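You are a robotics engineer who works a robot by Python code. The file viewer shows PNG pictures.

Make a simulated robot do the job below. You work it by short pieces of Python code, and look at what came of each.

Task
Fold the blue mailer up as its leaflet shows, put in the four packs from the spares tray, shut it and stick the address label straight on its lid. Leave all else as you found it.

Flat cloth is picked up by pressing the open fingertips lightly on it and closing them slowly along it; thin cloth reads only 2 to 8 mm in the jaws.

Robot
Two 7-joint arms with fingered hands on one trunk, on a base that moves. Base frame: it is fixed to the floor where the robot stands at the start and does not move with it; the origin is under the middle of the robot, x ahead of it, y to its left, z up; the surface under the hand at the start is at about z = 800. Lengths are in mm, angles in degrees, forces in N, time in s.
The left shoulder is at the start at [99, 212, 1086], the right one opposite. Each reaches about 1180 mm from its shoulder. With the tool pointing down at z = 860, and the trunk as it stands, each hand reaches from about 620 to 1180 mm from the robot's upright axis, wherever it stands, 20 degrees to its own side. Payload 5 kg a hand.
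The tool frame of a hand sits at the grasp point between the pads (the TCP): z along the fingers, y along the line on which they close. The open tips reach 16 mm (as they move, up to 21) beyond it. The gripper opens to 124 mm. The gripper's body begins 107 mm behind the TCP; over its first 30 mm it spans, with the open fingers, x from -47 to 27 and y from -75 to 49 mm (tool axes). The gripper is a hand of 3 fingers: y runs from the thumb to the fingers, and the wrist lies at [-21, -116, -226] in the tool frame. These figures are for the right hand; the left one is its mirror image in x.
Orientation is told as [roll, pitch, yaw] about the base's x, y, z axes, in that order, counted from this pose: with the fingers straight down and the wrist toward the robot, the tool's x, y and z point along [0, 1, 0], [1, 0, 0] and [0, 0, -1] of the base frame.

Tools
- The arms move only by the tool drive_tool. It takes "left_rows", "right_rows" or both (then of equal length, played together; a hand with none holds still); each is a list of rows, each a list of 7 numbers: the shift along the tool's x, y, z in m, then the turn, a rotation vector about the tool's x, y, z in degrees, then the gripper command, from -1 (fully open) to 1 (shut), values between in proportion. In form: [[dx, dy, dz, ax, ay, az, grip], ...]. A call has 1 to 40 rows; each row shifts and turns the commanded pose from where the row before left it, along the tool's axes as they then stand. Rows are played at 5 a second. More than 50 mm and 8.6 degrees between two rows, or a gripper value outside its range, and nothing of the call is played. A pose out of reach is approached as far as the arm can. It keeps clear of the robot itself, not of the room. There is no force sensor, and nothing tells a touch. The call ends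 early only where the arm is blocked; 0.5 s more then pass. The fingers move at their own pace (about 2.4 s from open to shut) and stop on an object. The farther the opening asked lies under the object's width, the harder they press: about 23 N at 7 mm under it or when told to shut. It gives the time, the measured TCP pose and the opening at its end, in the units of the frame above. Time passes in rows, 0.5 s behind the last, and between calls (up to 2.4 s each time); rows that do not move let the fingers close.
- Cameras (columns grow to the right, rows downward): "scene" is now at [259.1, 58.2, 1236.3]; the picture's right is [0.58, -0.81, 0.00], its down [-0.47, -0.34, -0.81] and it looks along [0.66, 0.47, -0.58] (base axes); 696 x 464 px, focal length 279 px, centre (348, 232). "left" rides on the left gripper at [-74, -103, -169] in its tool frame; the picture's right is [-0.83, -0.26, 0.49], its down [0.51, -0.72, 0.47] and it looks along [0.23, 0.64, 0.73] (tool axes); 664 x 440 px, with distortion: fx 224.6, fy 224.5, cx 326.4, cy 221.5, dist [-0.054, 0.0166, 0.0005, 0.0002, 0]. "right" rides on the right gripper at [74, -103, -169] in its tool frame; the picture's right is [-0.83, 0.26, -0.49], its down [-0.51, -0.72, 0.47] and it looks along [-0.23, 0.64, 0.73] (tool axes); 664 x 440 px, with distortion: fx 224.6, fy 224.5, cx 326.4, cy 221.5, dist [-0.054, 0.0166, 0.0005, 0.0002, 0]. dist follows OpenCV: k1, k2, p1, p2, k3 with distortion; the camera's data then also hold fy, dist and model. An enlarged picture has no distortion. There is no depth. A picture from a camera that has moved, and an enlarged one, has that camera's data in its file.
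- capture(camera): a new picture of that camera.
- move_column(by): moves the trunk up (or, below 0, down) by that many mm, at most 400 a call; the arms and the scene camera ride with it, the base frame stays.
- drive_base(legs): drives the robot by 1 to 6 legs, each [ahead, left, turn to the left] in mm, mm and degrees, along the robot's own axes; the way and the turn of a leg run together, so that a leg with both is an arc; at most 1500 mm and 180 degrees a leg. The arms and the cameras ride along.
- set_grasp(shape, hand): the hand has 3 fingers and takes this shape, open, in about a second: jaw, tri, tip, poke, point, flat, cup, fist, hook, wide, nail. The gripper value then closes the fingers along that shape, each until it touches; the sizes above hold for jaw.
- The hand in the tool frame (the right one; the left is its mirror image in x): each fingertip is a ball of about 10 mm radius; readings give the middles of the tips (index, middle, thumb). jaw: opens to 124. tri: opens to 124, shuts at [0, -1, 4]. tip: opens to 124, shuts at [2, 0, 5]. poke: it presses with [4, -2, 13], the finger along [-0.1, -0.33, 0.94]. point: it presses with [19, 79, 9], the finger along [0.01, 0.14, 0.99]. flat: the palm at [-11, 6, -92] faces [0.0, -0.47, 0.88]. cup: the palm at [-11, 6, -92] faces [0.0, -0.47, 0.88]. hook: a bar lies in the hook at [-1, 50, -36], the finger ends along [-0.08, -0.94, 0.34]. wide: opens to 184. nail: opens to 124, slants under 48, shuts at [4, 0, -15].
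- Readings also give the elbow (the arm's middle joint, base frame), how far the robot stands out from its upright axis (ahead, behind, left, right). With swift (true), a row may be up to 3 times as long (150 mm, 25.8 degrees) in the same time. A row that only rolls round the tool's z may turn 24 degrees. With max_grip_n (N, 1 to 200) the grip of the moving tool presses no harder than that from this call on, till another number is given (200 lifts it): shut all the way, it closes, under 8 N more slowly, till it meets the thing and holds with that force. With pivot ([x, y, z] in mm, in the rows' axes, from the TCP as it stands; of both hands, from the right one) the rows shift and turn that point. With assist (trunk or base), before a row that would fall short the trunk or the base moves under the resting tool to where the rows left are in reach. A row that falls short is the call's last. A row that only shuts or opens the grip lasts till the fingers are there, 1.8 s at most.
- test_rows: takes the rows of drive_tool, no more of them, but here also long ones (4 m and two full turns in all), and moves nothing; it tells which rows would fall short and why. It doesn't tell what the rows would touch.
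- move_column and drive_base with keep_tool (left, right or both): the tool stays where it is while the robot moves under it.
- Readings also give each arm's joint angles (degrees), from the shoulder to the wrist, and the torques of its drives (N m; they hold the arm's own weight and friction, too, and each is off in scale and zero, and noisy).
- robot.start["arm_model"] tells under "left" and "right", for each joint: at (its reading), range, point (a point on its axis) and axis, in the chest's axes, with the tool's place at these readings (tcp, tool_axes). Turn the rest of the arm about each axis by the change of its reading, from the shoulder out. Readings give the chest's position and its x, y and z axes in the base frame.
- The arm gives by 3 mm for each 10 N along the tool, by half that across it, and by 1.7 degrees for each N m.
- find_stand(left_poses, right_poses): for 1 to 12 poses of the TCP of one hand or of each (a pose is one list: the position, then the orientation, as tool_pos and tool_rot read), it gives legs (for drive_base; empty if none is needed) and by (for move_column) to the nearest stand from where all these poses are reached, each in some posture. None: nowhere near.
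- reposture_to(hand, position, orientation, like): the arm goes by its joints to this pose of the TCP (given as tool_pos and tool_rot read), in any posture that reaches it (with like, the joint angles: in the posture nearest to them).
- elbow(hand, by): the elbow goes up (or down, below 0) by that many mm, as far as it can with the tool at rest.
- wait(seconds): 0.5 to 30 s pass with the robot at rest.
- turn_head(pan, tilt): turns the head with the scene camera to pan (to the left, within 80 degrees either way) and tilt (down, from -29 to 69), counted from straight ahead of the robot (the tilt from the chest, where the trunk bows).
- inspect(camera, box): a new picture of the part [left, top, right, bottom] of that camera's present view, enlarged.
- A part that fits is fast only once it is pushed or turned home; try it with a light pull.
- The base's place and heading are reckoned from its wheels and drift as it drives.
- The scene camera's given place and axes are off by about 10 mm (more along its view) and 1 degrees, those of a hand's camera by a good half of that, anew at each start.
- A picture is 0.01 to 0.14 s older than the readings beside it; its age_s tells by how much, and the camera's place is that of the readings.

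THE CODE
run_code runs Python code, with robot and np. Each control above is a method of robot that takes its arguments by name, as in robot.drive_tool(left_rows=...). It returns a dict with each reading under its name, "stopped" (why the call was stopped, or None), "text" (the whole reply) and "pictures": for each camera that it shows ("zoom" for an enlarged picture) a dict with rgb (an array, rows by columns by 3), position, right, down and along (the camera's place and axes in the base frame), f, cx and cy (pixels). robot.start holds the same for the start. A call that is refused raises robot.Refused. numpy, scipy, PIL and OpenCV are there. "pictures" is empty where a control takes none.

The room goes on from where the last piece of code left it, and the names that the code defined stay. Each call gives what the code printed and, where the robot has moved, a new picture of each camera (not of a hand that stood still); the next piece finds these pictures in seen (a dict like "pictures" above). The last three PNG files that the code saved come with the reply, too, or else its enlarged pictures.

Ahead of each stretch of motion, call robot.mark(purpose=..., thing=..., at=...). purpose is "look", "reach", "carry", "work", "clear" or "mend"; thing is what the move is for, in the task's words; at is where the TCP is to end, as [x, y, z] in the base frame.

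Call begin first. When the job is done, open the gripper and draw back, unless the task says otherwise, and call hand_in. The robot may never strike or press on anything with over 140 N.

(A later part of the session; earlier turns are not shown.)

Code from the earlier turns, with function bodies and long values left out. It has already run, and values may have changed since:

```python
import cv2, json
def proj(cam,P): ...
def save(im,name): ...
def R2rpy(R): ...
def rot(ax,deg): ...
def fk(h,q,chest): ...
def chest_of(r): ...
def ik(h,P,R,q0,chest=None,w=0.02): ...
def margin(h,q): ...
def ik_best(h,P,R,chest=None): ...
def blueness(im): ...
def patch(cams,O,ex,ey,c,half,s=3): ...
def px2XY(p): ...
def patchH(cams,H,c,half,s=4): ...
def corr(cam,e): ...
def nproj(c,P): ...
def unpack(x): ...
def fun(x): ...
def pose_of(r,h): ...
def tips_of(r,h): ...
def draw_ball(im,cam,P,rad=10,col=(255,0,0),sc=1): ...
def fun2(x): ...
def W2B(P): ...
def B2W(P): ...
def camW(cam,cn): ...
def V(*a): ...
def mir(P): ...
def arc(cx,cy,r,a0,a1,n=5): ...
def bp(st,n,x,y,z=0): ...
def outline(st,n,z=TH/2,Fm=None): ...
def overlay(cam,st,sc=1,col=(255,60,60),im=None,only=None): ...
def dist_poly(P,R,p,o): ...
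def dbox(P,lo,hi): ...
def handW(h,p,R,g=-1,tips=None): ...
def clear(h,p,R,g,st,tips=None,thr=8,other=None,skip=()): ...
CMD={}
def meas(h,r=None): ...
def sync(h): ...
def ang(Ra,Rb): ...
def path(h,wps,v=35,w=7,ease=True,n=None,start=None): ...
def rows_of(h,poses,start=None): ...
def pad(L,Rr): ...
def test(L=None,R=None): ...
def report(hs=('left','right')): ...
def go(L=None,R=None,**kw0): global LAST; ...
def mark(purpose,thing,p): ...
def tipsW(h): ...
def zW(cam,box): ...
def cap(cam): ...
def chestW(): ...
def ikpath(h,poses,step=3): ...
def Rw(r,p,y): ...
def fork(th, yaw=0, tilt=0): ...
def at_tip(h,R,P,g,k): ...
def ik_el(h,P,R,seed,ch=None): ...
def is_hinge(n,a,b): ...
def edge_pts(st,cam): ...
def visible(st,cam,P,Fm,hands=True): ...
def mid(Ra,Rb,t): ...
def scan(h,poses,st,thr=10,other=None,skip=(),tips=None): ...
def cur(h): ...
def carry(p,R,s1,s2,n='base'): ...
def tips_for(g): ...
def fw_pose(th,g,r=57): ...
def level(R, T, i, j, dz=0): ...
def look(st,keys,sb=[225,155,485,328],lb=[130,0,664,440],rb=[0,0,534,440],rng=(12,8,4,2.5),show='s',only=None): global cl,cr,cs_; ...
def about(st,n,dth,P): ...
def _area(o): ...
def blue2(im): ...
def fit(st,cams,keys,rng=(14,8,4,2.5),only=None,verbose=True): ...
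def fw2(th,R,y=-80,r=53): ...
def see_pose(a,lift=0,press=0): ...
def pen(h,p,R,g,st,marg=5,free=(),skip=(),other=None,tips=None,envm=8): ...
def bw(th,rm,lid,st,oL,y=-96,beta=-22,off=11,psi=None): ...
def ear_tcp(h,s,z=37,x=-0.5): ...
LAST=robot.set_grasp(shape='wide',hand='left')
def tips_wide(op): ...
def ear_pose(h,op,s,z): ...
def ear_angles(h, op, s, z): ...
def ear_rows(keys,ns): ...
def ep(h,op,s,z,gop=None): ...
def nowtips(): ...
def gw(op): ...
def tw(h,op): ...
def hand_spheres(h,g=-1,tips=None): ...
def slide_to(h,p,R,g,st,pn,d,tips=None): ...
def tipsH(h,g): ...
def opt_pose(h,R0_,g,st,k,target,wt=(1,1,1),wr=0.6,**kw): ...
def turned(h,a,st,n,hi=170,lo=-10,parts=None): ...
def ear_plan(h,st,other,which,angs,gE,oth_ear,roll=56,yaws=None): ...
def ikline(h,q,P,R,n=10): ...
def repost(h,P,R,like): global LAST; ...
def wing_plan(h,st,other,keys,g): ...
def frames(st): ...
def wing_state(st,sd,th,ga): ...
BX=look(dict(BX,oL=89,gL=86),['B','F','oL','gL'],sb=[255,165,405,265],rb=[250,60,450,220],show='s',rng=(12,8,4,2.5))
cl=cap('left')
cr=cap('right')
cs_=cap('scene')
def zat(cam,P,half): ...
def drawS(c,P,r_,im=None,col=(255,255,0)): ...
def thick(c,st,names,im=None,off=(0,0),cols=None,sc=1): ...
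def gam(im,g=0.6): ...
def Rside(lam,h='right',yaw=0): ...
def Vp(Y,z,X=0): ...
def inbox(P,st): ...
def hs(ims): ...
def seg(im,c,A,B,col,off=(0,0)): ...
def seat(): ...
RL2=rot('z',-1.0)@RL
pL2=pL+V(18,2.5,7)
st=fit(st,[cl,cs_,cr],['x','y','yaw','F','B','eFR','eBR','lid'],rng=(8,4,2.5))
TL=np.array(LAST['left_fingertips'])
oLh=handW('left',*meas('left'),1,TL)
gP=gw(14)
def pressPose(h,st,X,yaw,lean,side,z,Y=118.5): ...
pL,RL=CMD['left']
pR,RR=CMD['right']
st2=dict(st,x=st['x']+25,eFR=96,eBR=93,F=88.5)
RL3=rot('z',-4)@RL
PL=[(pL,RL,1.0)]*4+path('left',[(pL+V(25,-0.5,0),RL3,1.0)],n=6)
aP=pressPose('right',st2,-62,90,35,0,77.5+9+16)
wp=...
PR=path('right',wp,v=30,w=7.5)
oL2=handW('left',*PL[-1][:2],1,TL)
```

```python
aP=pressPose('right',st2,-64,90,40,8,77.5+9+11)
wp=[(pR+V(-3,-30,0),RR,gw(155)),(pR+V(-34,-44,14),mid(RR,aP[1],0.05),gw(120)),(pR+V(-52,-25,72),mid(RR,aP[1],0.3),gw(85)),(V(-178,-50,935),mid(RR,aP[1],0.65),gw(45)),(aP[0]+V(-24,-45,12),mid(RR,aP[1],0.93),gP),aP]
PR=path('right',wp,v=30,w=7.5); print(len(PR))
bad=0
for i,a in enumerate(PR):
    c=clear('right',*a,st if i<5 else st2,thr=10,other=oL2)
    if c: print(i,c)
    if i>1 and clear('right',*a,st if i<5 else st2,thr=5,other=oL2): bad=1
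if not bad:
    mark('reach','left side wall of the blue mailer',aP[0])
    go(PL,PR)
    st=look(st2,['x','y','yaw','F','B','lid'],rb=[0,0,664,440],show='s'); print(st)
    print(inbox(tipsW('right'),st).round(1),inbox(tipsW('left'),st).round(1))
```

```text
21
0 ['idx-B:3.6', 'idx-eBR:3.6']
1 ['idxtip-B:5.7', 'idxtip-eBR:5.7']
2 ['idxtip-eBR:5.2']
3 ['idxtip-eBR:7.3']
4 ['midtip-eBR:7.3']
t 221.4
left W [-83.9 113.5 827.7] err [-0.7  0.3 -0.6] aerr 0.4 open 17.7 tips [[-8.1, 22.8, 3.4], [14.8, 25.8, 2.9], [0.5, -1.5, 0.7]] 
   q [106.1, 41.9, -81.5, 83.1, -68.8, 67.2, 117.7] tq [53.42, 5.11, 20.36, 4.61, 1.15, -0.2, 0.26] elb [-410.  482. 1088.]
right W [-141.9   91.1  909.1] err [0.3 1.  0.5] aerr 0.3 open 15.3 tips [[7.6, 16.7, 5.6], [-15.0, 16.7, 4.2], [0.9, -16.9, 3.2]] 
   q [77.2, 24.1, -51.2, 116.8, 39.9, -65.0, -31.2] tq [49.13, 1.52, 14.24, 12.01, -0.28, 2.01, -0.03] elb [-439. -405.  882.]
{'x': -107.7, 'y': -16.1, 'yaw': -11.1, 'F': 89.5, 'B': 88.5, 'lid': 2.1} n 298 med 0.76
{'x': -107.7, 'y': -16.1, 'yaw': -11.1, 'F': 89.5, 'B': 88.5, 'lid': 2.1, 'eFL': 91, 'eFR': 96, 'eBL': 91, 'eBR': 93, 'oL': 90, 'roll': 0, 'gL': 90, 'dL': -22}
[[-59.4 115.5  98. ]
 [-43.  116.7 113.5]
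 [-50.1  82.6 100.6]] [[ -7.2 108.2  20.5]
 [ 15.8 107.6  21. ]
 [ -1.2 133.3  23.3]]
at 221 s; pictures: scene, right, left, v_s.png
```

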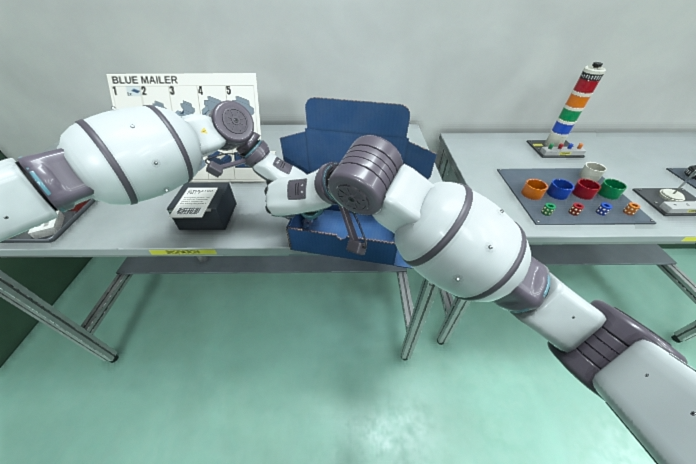

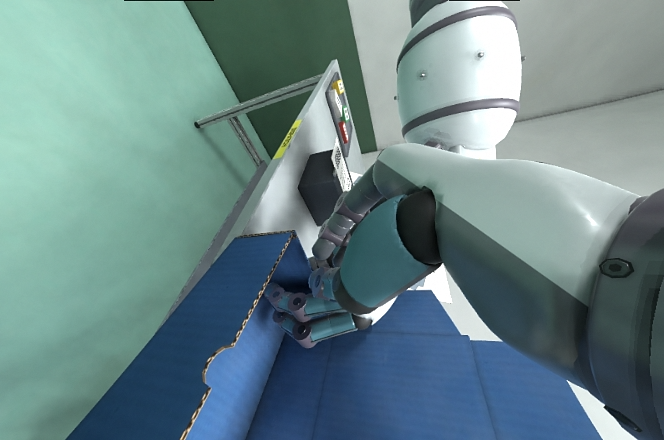

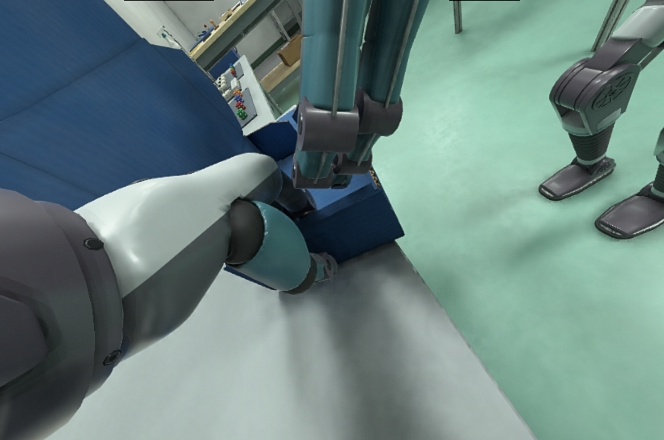

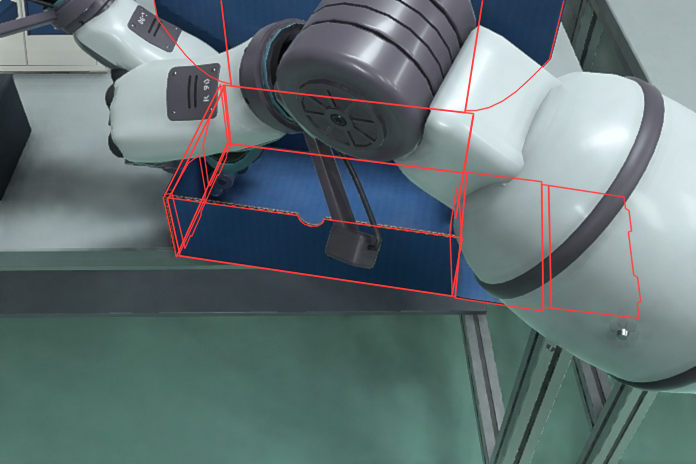

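```python
BX.update(st)
pR,RR=CMD['right']; pL,RL=CMD['left']
t0=tipsW('right')[0]
d1=bp(st,'base',-62,118.2,88)-t0; d2=bp(st,'base',-62,118.2,73)-t0
PR=path('right',[(pR+d1,RR,gP),(pR+d2,RR,gP)],n=6); PR+=[PR[-1]]
PL=[(pL,RL,1.0)]*3+path('left',[(pL+V(0,0,-2.5),RL,1.0)],n=3,ease=False)
mark('work','left side wall of the blue mailer',PR[-1][0])
go(PL,PR)
st=look(st,['x','y','yaw'],rb=[0,0,664,440],show='')
print(inbox(tipsW('right'),st).round(1),inbox(tipsW('left'),st).round(1))
z1=zat('right',bp(st,'base',-10,115,3),40); z4=zat('right',bp(st,'base',-70,119,75),40)
z2=zat('scene',bp(st,'base',-76,115,68),20); z3=zat('left',bp(st,'base',-70,118,72),35)
save(hs([gam(z1['rgb']),gam(z4['rgb'])]),'a_r.png'); save(hs([gam(z2['rgb']),gam(z3['rgb'])]),'a_s.png')
```

```text
t 223.1
left W [-84.3 114.1 826.9] err [-1.2  0.9  1.1] aerr 0.3 open 16.8 tips [[-9.5, 22.4, 3.7], [15.1, 24.9, 1.8], [0.5, -1.5, 0.7]] 
   q [105.9, 41.9, -81.5, 82.9, -68.9, 67.0, 117.6] tq [52.22, 5.44, 18.86, 4.25, 1.01, 0.25, 0.49] elb [-409.  483. 1080.]
right W [-144.4   94.6  892.6] err [-0.1  1.5  9. ] aerr 0.9 open 16.0 tips [[8.4, 17.6, 4.9], [-14.6, 17.0, 5.1], [0.7, -17.9, 3.5]] 
   q [75.4, 24.2, -51.6, 116.2, 38.3, -62.4, -31.6] tq [31.54, 4.82, 4.89, 4.81, 0.99, -3.34, -0.24] elb [-443. -402.  871.]
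{'x': -108.3, 'y': -15.2, 'yaw': -10.9} n 267 med 0.92
[[-62.5 118.8  81.9]
 [-44.7 119.4  96.5]
 [-51.6  84.2  83.6]] [[ -8.1 108.3  19.4]
 [ 16.6 108.2  21.4]
 [ -0.6 133.   22.5]]
at 223 s; pictures: scene, right, a_r.png, a_s.png
```

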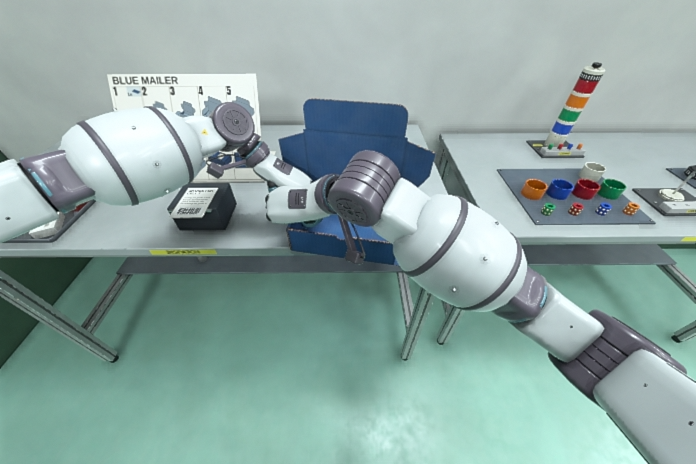

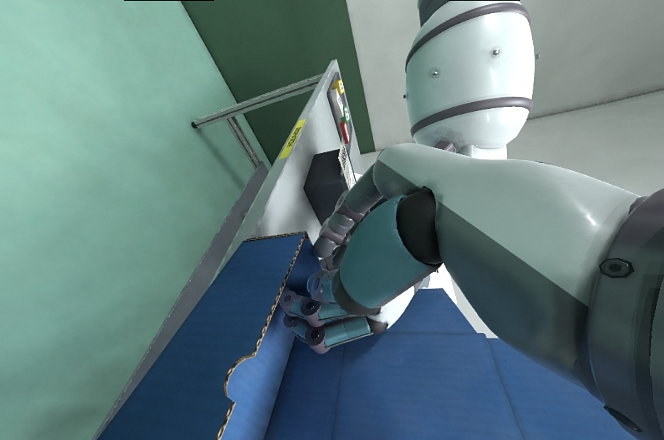

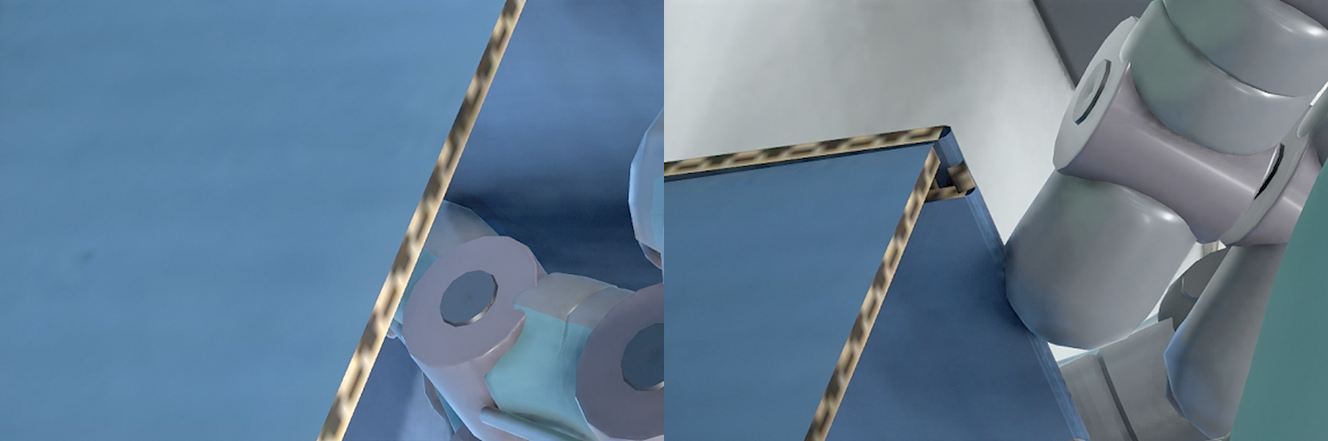

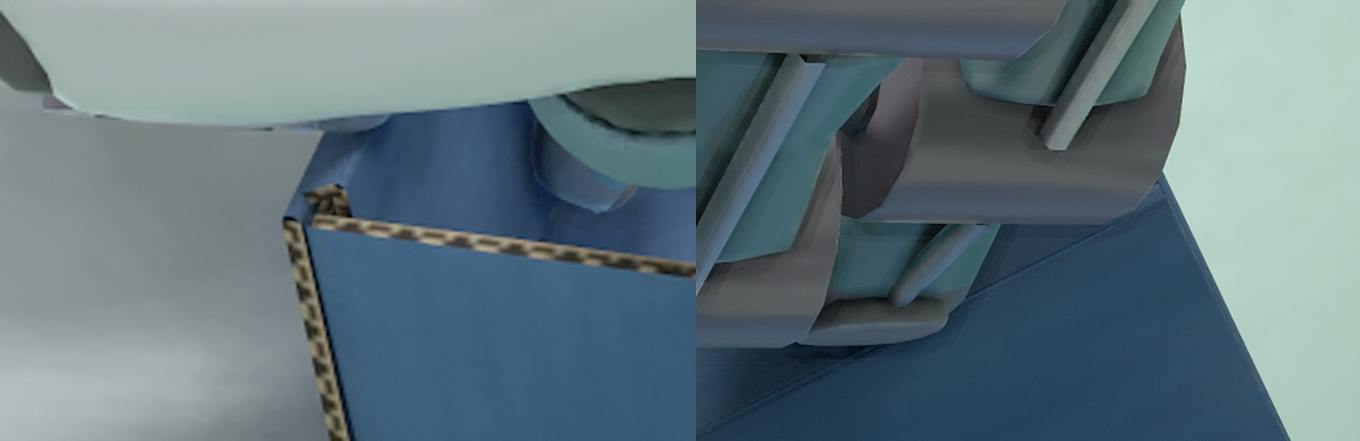

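```python
z4=zat('right',bp(st,'base',-77,119,72),14)
a=gam(z4['rgb'],0.7)
o=bp(st,'base',-76.3,123.2,72.8); u0=proj(z4,o[None])[0]; Rb=frames(st)['base'][0]
print('u0',u0,'per mm X,Y,z',[(proj(z4,(o+Rb@d)[None])[0]-u0).round(1) for d in np.eye(3)], inbox(z4['position'],st))
b=thick(z4,dict(st,dL=0),['oL','sL','iL','F'],im=a.copy()); c=thick(z4,dict(st,dL=-20),['oL','sL','iL','F'],im=a.copy())
save(np.vstack([hs([a,b]),hs([c,c*0])]),'a_r.png')
```

```text
u0 [370.91 185.88] per mm X,Y,z [array([ 5.1, 12.3]), array([ 4. , -9.9]), array([14.6, -1.7])] [-193.85  -37.1   157.58]
at 223 s; pictures: a_r.png
```

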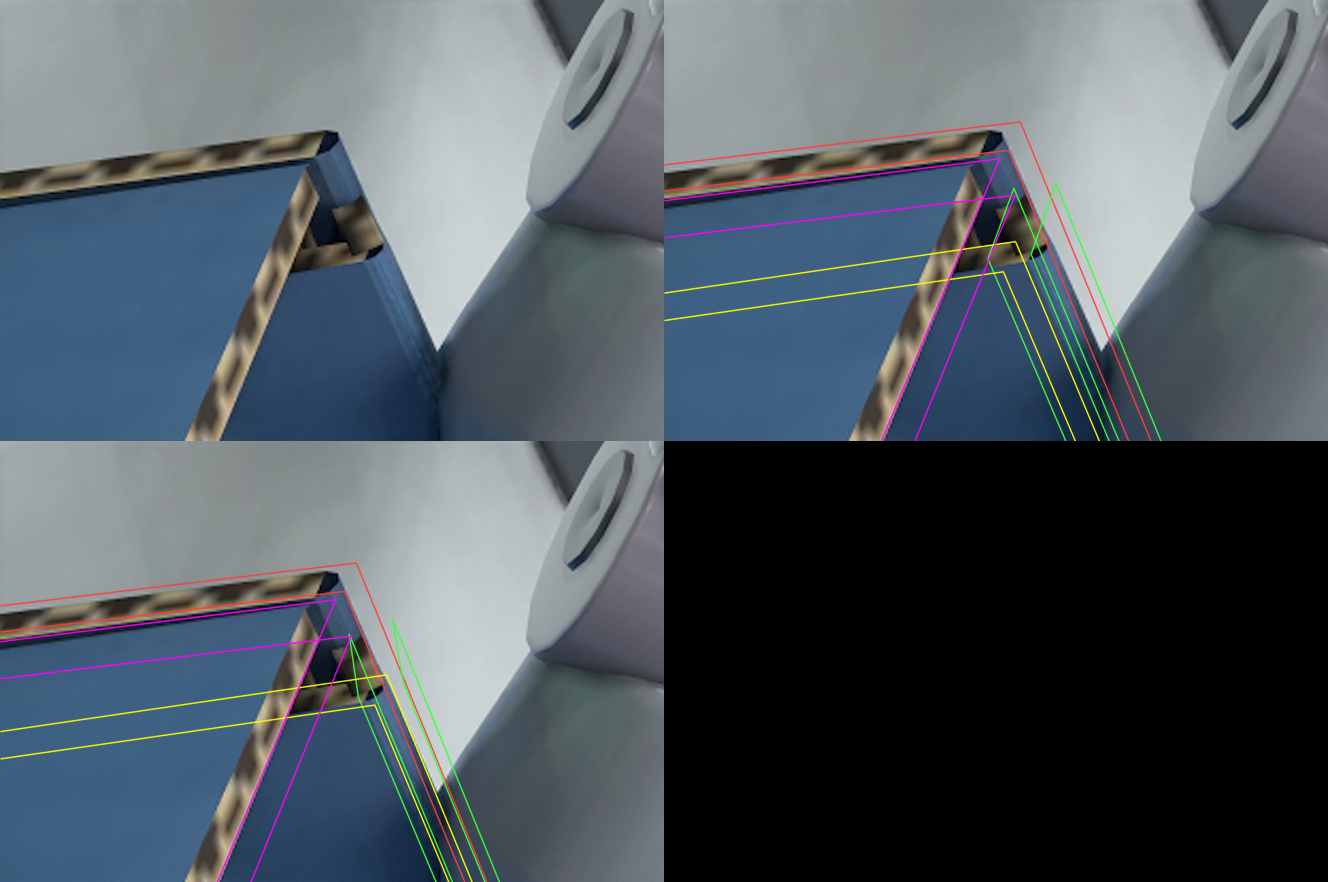

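```python
pR,RR=CMD['right']; pL,RL=CMD['left']
mark('work','left side wall of the blue mailer',pR+V(0,0,-3))
go([(pL,RL,1.0)]*3,None,max_grip_n=7)
go(None,[(pR+V(0,0,-1.5),RR,gP),(pR+V(0,0,-3),RR,gP),(pR+V(0,0,-3),RR,gP)]); report(['left'])
print(inbox(tipsW('right'),st).round(1),inbox(tipsW('left'),st).round(1))
z4=zat('right',bp(st,'base',-77,119,72),14); z2=zat('scene',bp(st,'base',-76,115,68),20)
save(hs([gam(z4['rgb'],0.7),gam(z2['rgb'])]),'a_r.png')
```

```text
t 224.2
left W [-84.5 114.2 827. ] err [-1.4  1.   1.2] aerr 0.4 open 16.3 tips [[-9.4, 22.9, 4.0], [16.2, 26.2, 2.9], [-0.2, -2.1, 2.1]] 
   q [105.9, 41.9, -81.5, 83.0, -68.9, 67.0, 117.6] tq [51.29, 5.12, 18.58, 4.29, 0.93, 0.17, 0.28] elb [-409.  483. 1080.]
t 225.0
right W [-143.5   95.2  892.7] err [ 0.8  2.1 12.1] aerr 1.3 open 16.8 tips [[8.9, 17.6, 5.3], [-14.6, 17.0, 5.1], [0.7, -17.9, 3.5]] 
   q [75.1, 24.1, -51.6, 116.3, 38.0, -62.0, -31.5] tq [27.21, 6.45, 4.25, 3.66, 1.31, -5.18, 0.21] elb [-448. -401.  871.]
left W [-84.7 114.2 827.2] err [-1.6  1.   1.4] aerr 0.4 open 13.7 tips [[-9.4, 22.9, 4.0], [16.2, 26.2, 2.9], [0.0, -3.2, 2.0]] 
   q [105.9, 41.9, -81.4, 83.0, -68.9, 67.0, 117.6] tq [51.45, 5.54, 19.26, 4.43, 0.9, 0.04, 0.3] elb [-409.  483. 1080.]
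[[-61.8 119.7  81.5]
 [-43.9 120.1  96.7]
 [-50.8  85.   83.6]] [[ -8.3 107.8  19.4]
 [ 17.5 107.1  20.6]
 [ -1.6 134.7  21.5]]
at 225 s; pictures: scene, left, a_r.png
```

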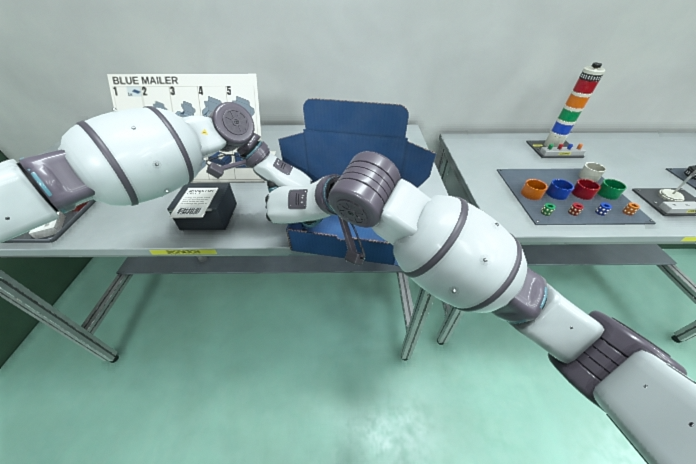

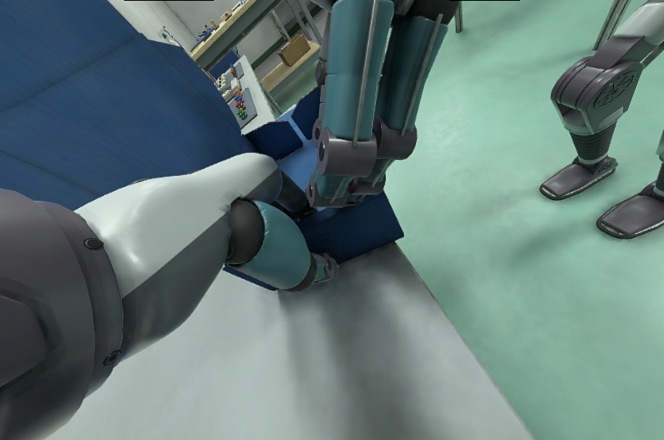

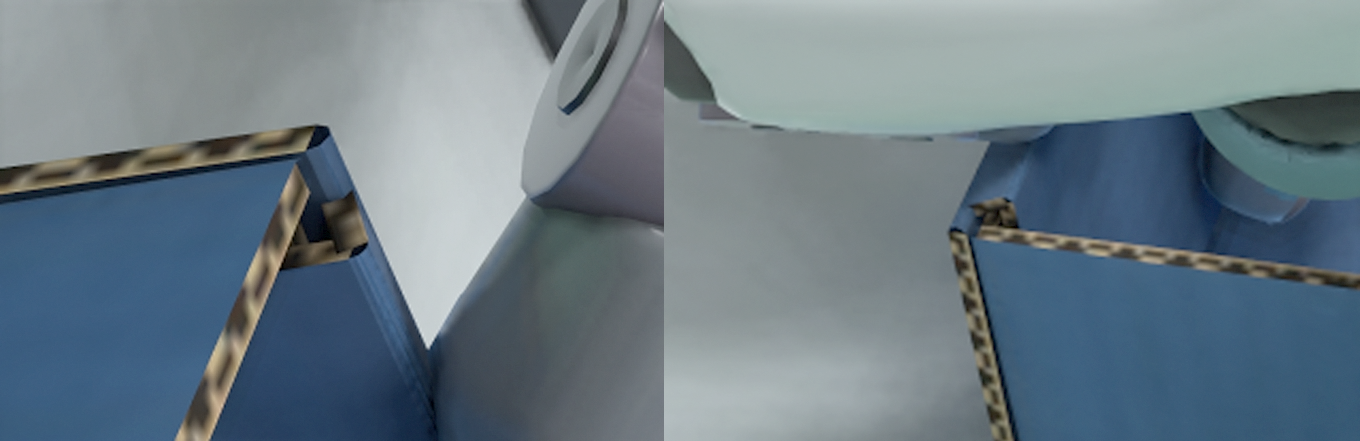

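```python
z1=zat('right',bp(st,'base',45,115,5),18); z2=zat('scene',bp(st,'base',-40,115,3),25)
a=gam(z1['rgb'],0.5); b=thick(z1,dict(st,dL=-25),['iL','B'],im=a.copy())
save(hs([a,b]),'a_r.png')
save(gam(z2['rgb'],0.5),'a_s.png')
save(cv2.imread('leaf.png')[:,:,::-1].copy(),'b.png')
```

```text
at 225 s; pictures: a_r.png, a_s.png, b.png
```

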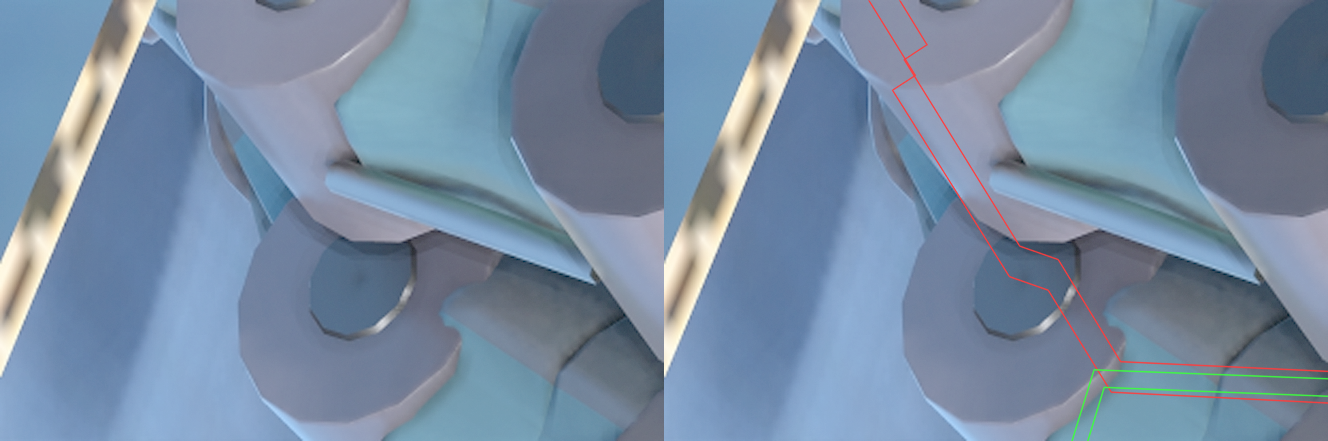

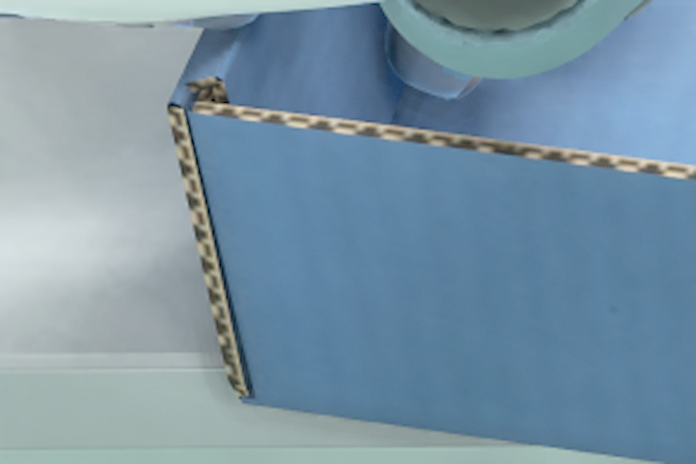

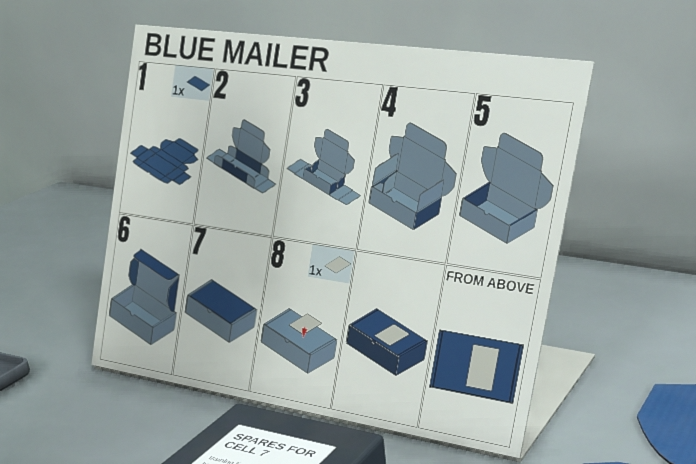

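```python
pR,RR=CMD['right']; pL,RL=CMD['left']
mark('work','left side wall of the blue mailer',pR+V(0,0,-5))
go(None,[(pR+V(0,-0.5,-2.5),RR,gP),(pR+V(0,-1,-5),RR,gP),(pR+V(0,-1,-5),RR,gP)]); report(['left'])
print(inbox(tipsW('right'),st).round(1),inbox(tipsW('left'),st).round(1))
z4=zat('right',bp(st,'base',-77,119,72),14); z2=zat('scene',bp(st,'base',-76,115,68),20)
save(hs([gam(z4['rgb'],0.7),gam(z2['rgb'])]),'a_r.png')
```

```text
t 226.1
right W [-143.3   94.2  893.2] err [ 1.   2.  17.6] aerr 1.9 open 15.9 tips [[7.6, 17.2, 5.5], [-14.6, 17.0, 5.1], [0.7, -17.9, 3.5]] 
   q [74.7, 24.4, -51.5, 116.5, 37.8, -61.4, -31.6] tq [19.94, 8.7, -1.19, -0.82, 1.78, -7.86, 0.1] elb [-453. -404.  868.]
left W [-85.2 114.3 825.9] err [-2.1  1.1  0.1] aerr 0.4 open 13.7 tips [[-9.4, 22.9, 4.0], [16.2, 26.2, 2.9], [0.0, -3.2, 2.0]] 
   q [105.9, 41.9, -81.5, 83.0, -68.9, 67.0, 117.6] tq [53.09, 5.93, 19.35, 3.88, 1.0, 0.2, 0.38] elb [-409.  483. 1080.]
[[-60.2 118.5  82.8]
 [-43.6 119.1  97.5]
 [-50.4  84.   84. ]] [[ -8.8 107.8  18.1]
 [ 17.  107.1  19.3]
 [ -2.1 134.7  20.2]]
at 226 s; pictures: scene, a_r.png
```

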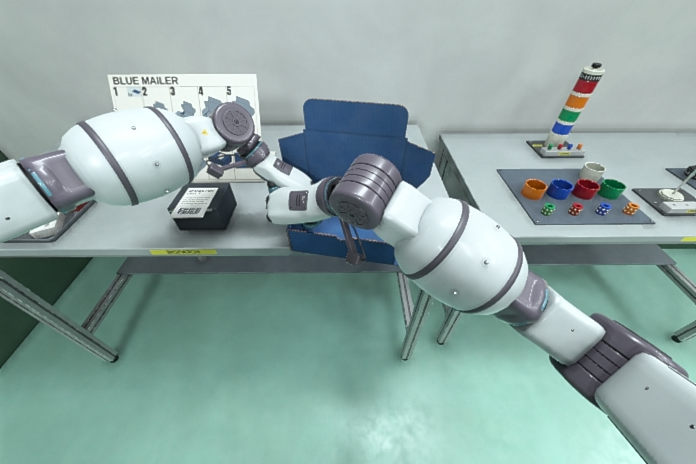

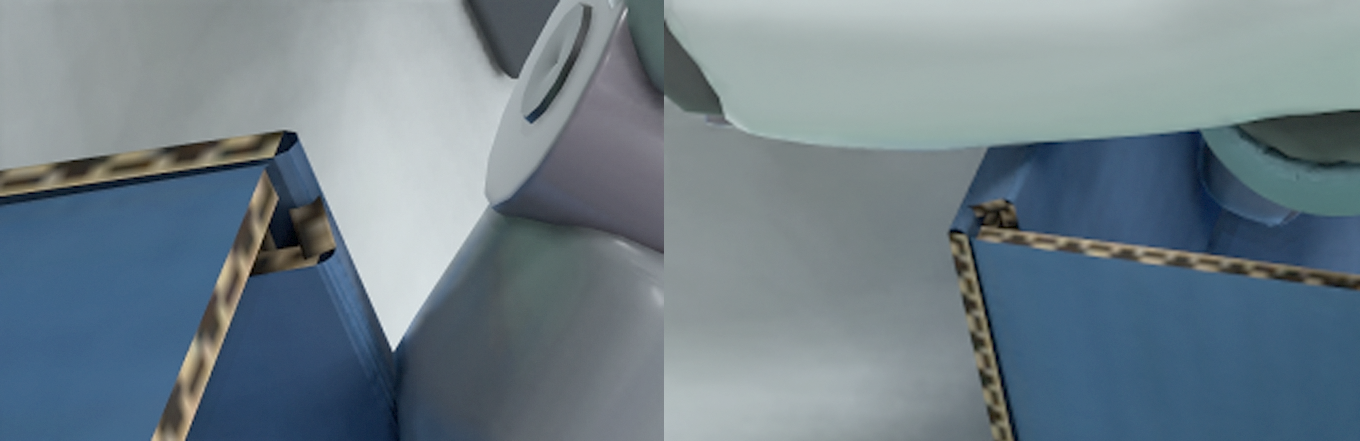

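```python
pR,RR=CMD['right']; pL,RL=CMD['left']
mark('work','left side wall of the blue mailer',pL)
go([(pL,RL,gw(36))]*4,None); report(['right'])
print(inbox(tipsW('right'),st).round(1),inbox(tipsW('left'),st).round(1))
z4=zat('right',bp(st,'base',-77,119,72),14); z2=zat('scene',bp(st,'base',-60,115,50),24)
save(hs([gam(z4['rgb'],0.7),gam(z2['rgb'])]),'a_r.png')
z1=zat('right',bp(st,'base',20,115,15),40); save(gam(z1['rgb']),'a_s.png')
```

```text
t 232.9
left W [-81.8 113.8 826.4] err [1.3 0.6 0.6] aerr 0.3 open 42.0 tips [[-9.4, 31.9, 4.8], [15.6, 34.1, 4.0], [-0.3, -29.6, 3.9]] 
   q [105.8, 41.6, -81.5, 82.5, -68.8, 67.1, 117.3] tq [53.85, 5.46, 20.65, 3.72, 1.01, -0.09, 0.37] elb [-409.  483. 1085.]
right W [-145.6   95.   893.7] err [-1.3  2.9 18.1] aerr 1.9 open 16.0 tips [[7.6, 17.2, 5.5], [-14.6, 17.0, 5.1], [0.7, -17.9, 3.5]] 
   q [74.8, 24.4, -51.4, 116.5, 38.0, -61.4, -31.6] tq [19.94, 9.0, -0.82, -1.43, 1.53, -8.07, 0.11] elb [-453. -404.  868.]
[[-62.6 118.9  83.3]
 [-45.9 119.4  98. ]
 [-52.8  84.4  84.5]] [[ -4.6  99.   17.8]
 [ 20.5  99.4  18.6]
 [ -1.7 161.1  18.8]]
at 234 s; pictures: scene, left, a_r.png, a_s.png
```

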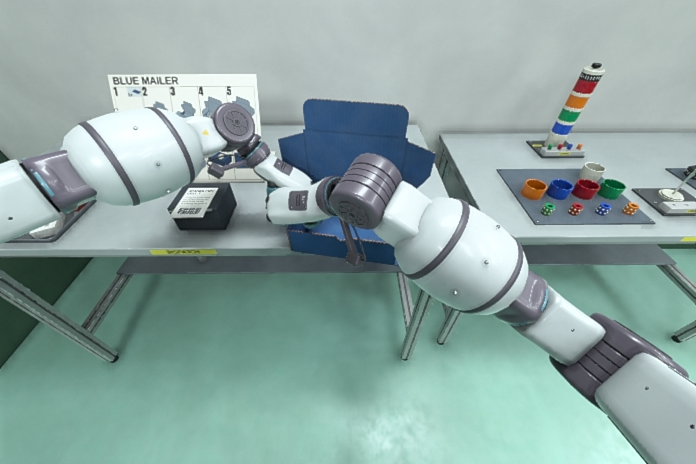

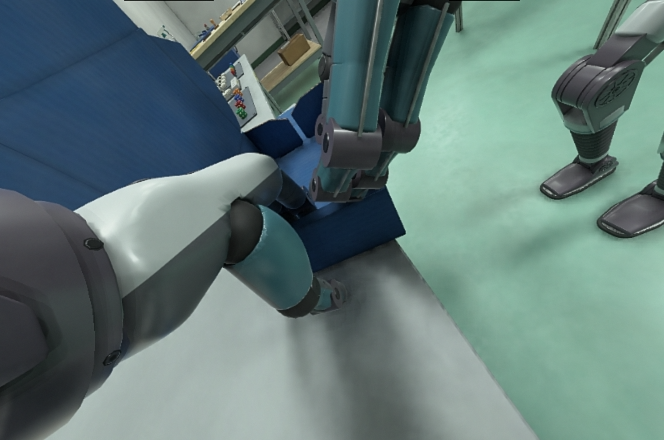

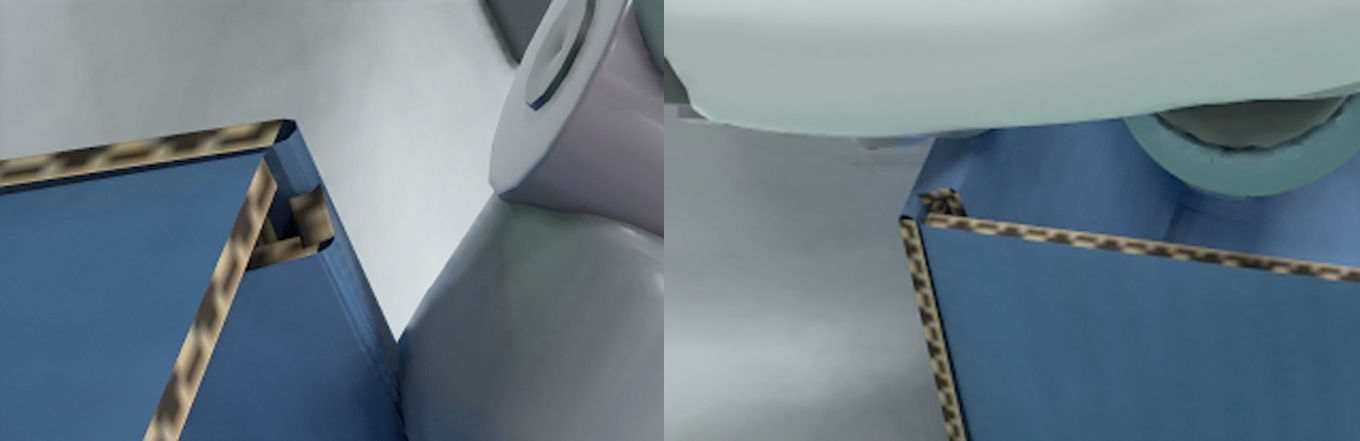

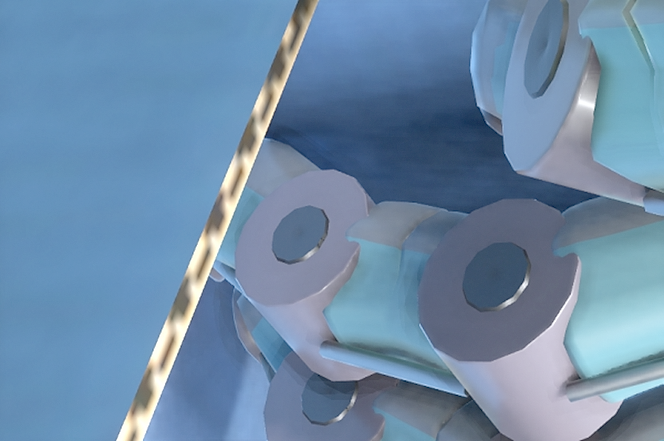

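```python
pR,RR=CMD['right']; pL,RL=CMD['left']
Rb=frames(st)['base'][0]
PL=path('left',[(pL+Rb@V(0,-14,3),RL,gw(36))],n=4); PL+=[PL[-1]]
mark('work','left side wall of the blue mailer',PL[-1][0])
go(PL,None); report(['right'])
print(inbox(tipsW('right'),st).round(1),inbox(tipsW('left'),st).round(1))
z4=zat('right',bp(st,'base',-77,119,72),14); z2=zat('scene',bp(st,'base',-50,110,40),30)
save(hs([gam(z4['rgb'],0.7),gam(z2['rgb'])]),'a_r.png')
z1=zat('right',bp(st,'base',20,105,15),40); save(gam(z1['rgb']),'a_s.png')
```

```text
t 235.7
left W [-84.7  99.6 828.8] err [1.1 0.2 0. ] aerr 0.3 open 35.8 tips [[-7.9, 28.0, 4.9], [16.3, 30.0, 4.6], [-0.3, -29.6, 3.9]] 
   q [106.1, 40.9, -81.6, 83.2, -69.4, 66.6, 118.8] tq [53.53, 5.41, 20.77, 3.72, 1.03, -0.09, 0.41] elb [-405.  477. 1084.]
right W [-145.5   94.9  894.2] err [-1.2  2.7 18.6] aerr 1.8 open 14.1 tips [[8.7, 15.8, 6.8], [-14.6, 17.0, 5.1], [0.7, -17.9, 3.5]] 
   q [74.8, 24.4, -51.4, 116.6, 37.9, -61.4, -31.5] tq [19.91, 9.69, -1.45, -1.11, 1.41, -7.94, 0.21] elb [-449. -404.  870.]
[[-62.3 117.6  81.9]
 [-45.9 119.3  98.5]
 [-52.7  84.3  85. ]] [[ -3.6  88.6  20.1]
 [ 20.7  89.   20.5]
 [ -1.8 146.6  21.2]]
at 236 s; pictures: scene, left, a_r.png, a_s.png
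```

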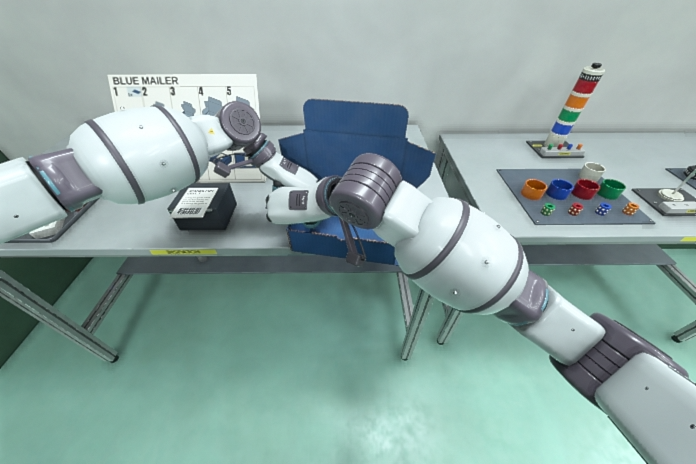

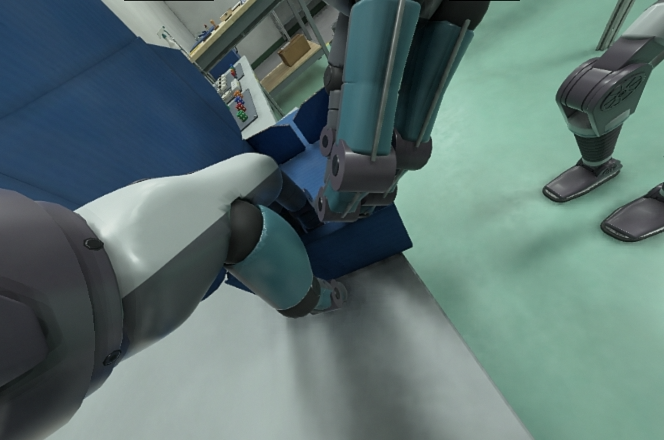

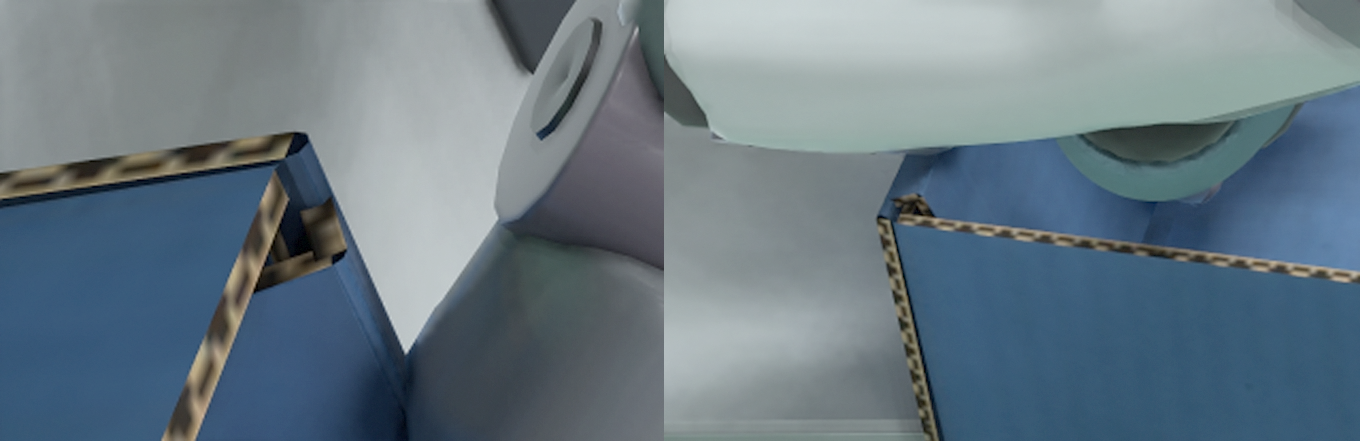

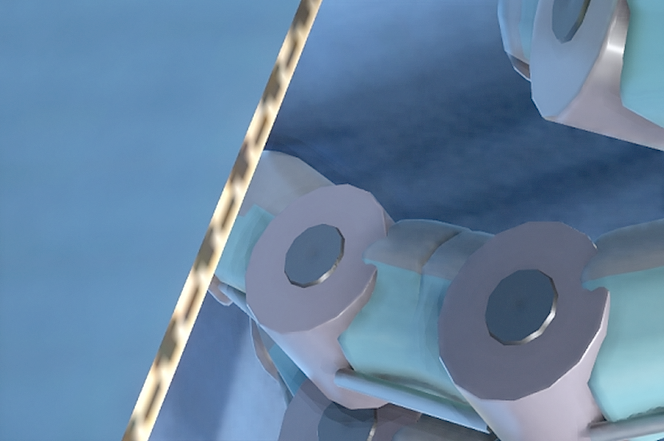

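```python
z3=zat('left',bp(st,'base',0,-118,45),55)
st=look(st,['x','y','yaw','F','B','eFR','eBR','lid'],rb=[0,0,664,440],show=''); print(st)
a=gam(z3['rgb'],0.55); b=thick(z3,st,['eFR','eBR','F','B'],im=a.copy(),sc=1)
save(cv2.resize(hs([a,b]),None,fx=1.3,fy=1.3,interpolation=cv2.INTER_CUBIC),'a_l.png')
z3b=zat('left',bp(st,'base',76,120,65),40); save(gam(z3b['rgb'],0.55),'a_s.png')
z1=zat('right',bp(st,'base',76,118,70),40); save(gam(z1['rgb'],0.55),'a_r.png')
```

```text
{'x': -107.7, 'y': -16.7, 'yaw': -10.3, 'F': 87.8, 'B': 90.4, 'eFR': 100.6, 'eBR': 97.4, 'lid': 1.6} n 265 med 0.75
{'x': -107.7, 'y': -16.7, 'yaw': -10.3, 'F': 87.8, 'B': 90.4, 'lid': 1.6, 'eFL': 91, 'eFR': 100.6, 'eBL': 91, 'eBR': 97.4, 'oL': 90, 'roll': 0, 'gL': 90, 'dL': -22}
at 236 s; pictures: a_l.png, a_s.png, a_r.png
```

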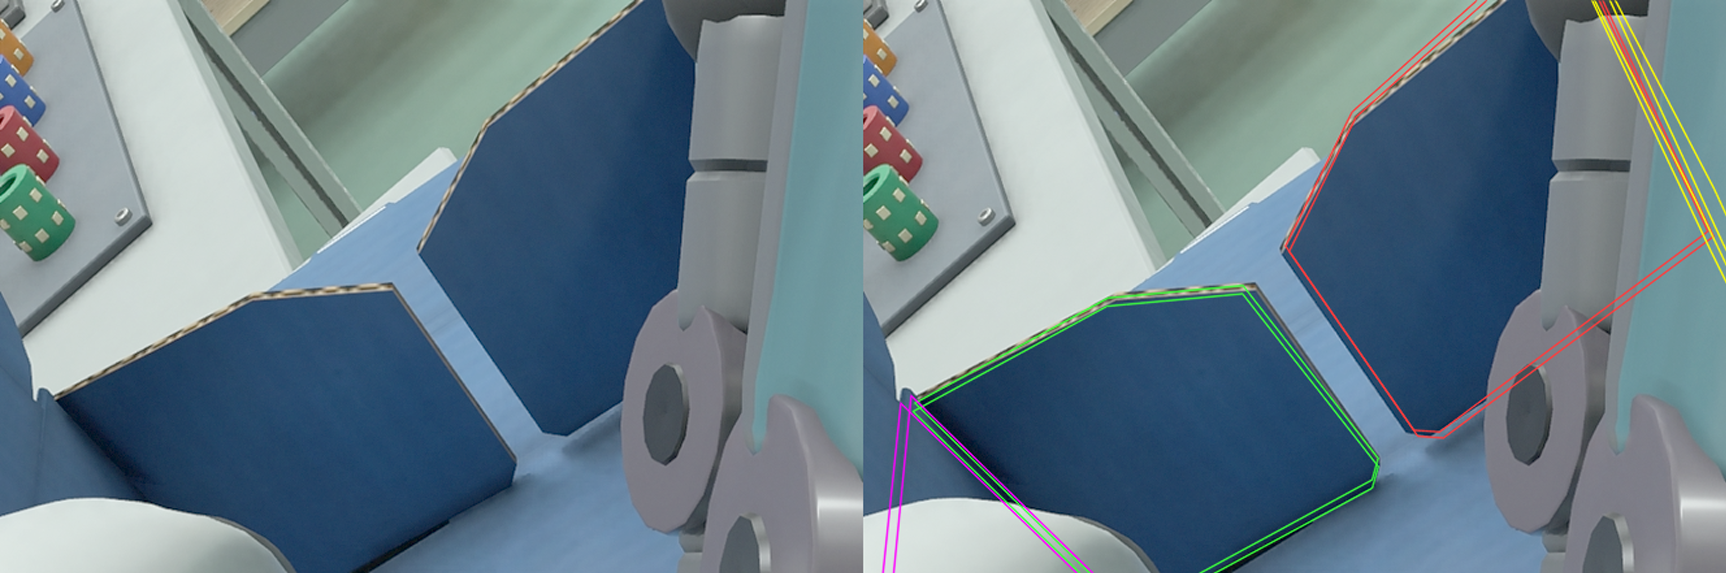

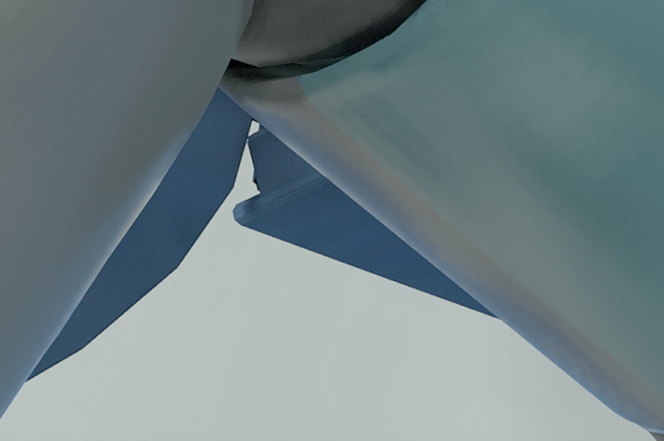

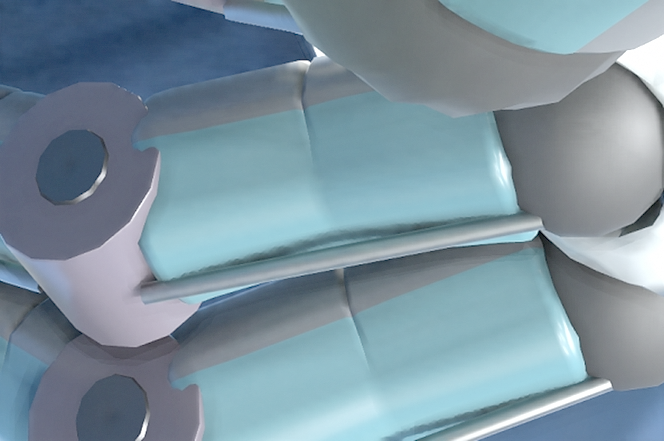

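```python
z3b=zat('left',bp(st,'base',78,120,73),12)
a=gam(z3b['rgb'],0.5)
o=bp(st,'base',76.3,123.2,72.8); u0=proj(z3b,o[None])[0]; Rb=frames(st)['base'][0]
print('u0',u0,'per mm X,Y,z',[(proj(z3b,(o+Rb@d)[None])[0]-u0).round(1) for d in np.eye(3)], inbox(z3b['position'],st))
s_=dict(st,gL=81.5,dL=-15.5)
b=thick(z3b,dict(s_,B=90),['oL','sL','B','flL'],im=a.copy())
save(hs([a,b]),'a_l.png')
z2=zat('scene',bp(st,'base',76,118,73),25); save(gam(z2['rgb'],0.55),'a_s.png')
```

```text
u0 [350.79 256.29] per mm X,Y,z [array([-12.2,   6. ]), array([-1.6, 16.1]), array([-13.9,  -4.6])] [-81.67 219.51 201.19]
at 236 s; pictures: a_l.png, a_s.png
```

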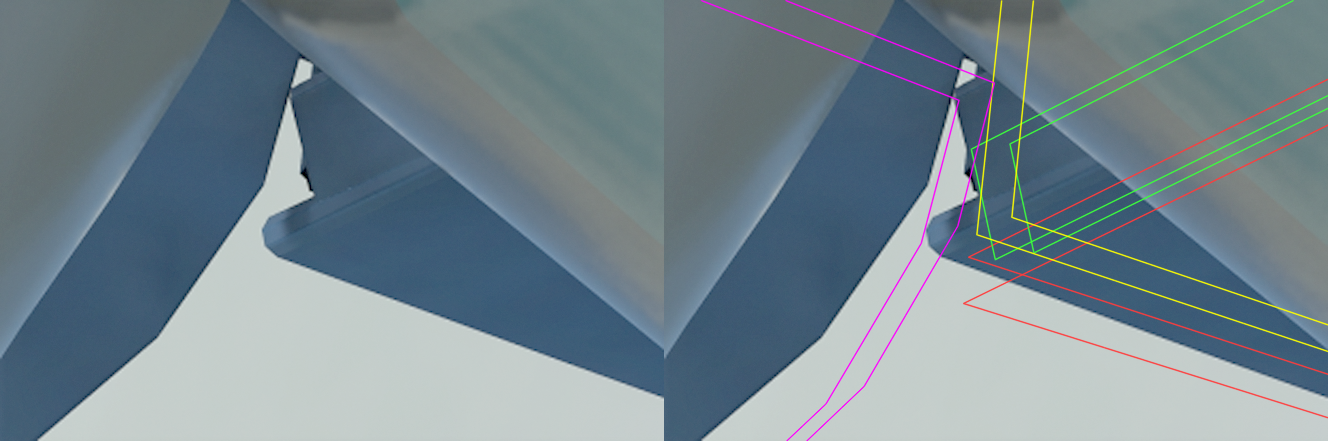

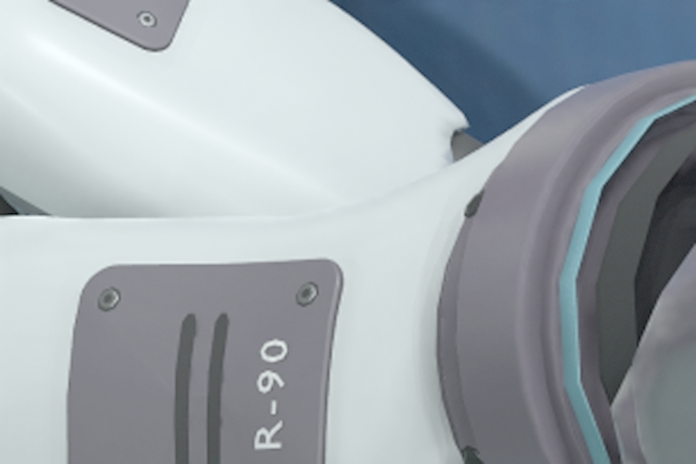

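```python
BX.update(st)
pR,RR=CMD['right']
PR=path('right',[(pR+V(0,0.8,19),RR,gP)],n=4); PR+=[PR[-1]]*2
mark('mend','left side wall of the blue mailer',PR[-1][0])
go(None,PR); report(['left'])
st=look(st,['x','y','yaw','F','B'],rb=[0,0,664,440],show='')
print(inbox(tipsW('right'),st).round(1),inbox(tipsW('left'),st).round(1))
def corner():
    z3b=zat('left',bp(st,'base',78,120,73),12); z4=zat('right',bp(st,'base',-77,119,72),14)
    save(hs([gam(z3b['rgb'],0.5),gam(z4['rgb'],0.7)]),'a_r.png')
corner()
```

```text
t 237.3
right W [-142.6   92.5  896.8] err [ 1.7 -0.5  2.2] aerr 0.3 open 15.9 tips [[9.4, 15.5, 4.7], [-14.6, 17.0, 5.1], [0.7, -17.9, 3.5]] 
   q [76.2, 24.1, -51.7, 116.4, 39.0, -63.8, -31.4] tq [50.29, 2.81, 14.6, 11.55, -0.08, 1.88, -0.22] elb [-441. -401.  876.]
left W [-84.4 100.1 827.3] err [ 1.4  0.6 -1.5] aerr 0.4 open 34.9 tips [[-8.1, 26.6, 5.0], [15.7, 27.3, 4.7], [-0.3, -29.6, 3.9]] 
   q [106.2, 40.9, -81.6, 83.2, -69.4, 66.6, 118.8] tq [53.89, 5.09, 20.43, 4.05, 0.98, -0.14, 0.35] elb [-405.  477. 1084.]
{'x': -105.6, 'y': -19.3, 'yaw': -7.1, 'F': 88.4, 'B': 94.9} n 234 med 0.87
[[-56.3 122.3  85.2]
 [-37.8 124.1 100.4]
 [-47.   89.2  88. ]] [[ -0.9  94.2  18.5]
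 [ 22.9  94.3  18.8]
 [  5.  150.6  19.7]]
at 237 s; pictures: scene, right, a_r.png
```

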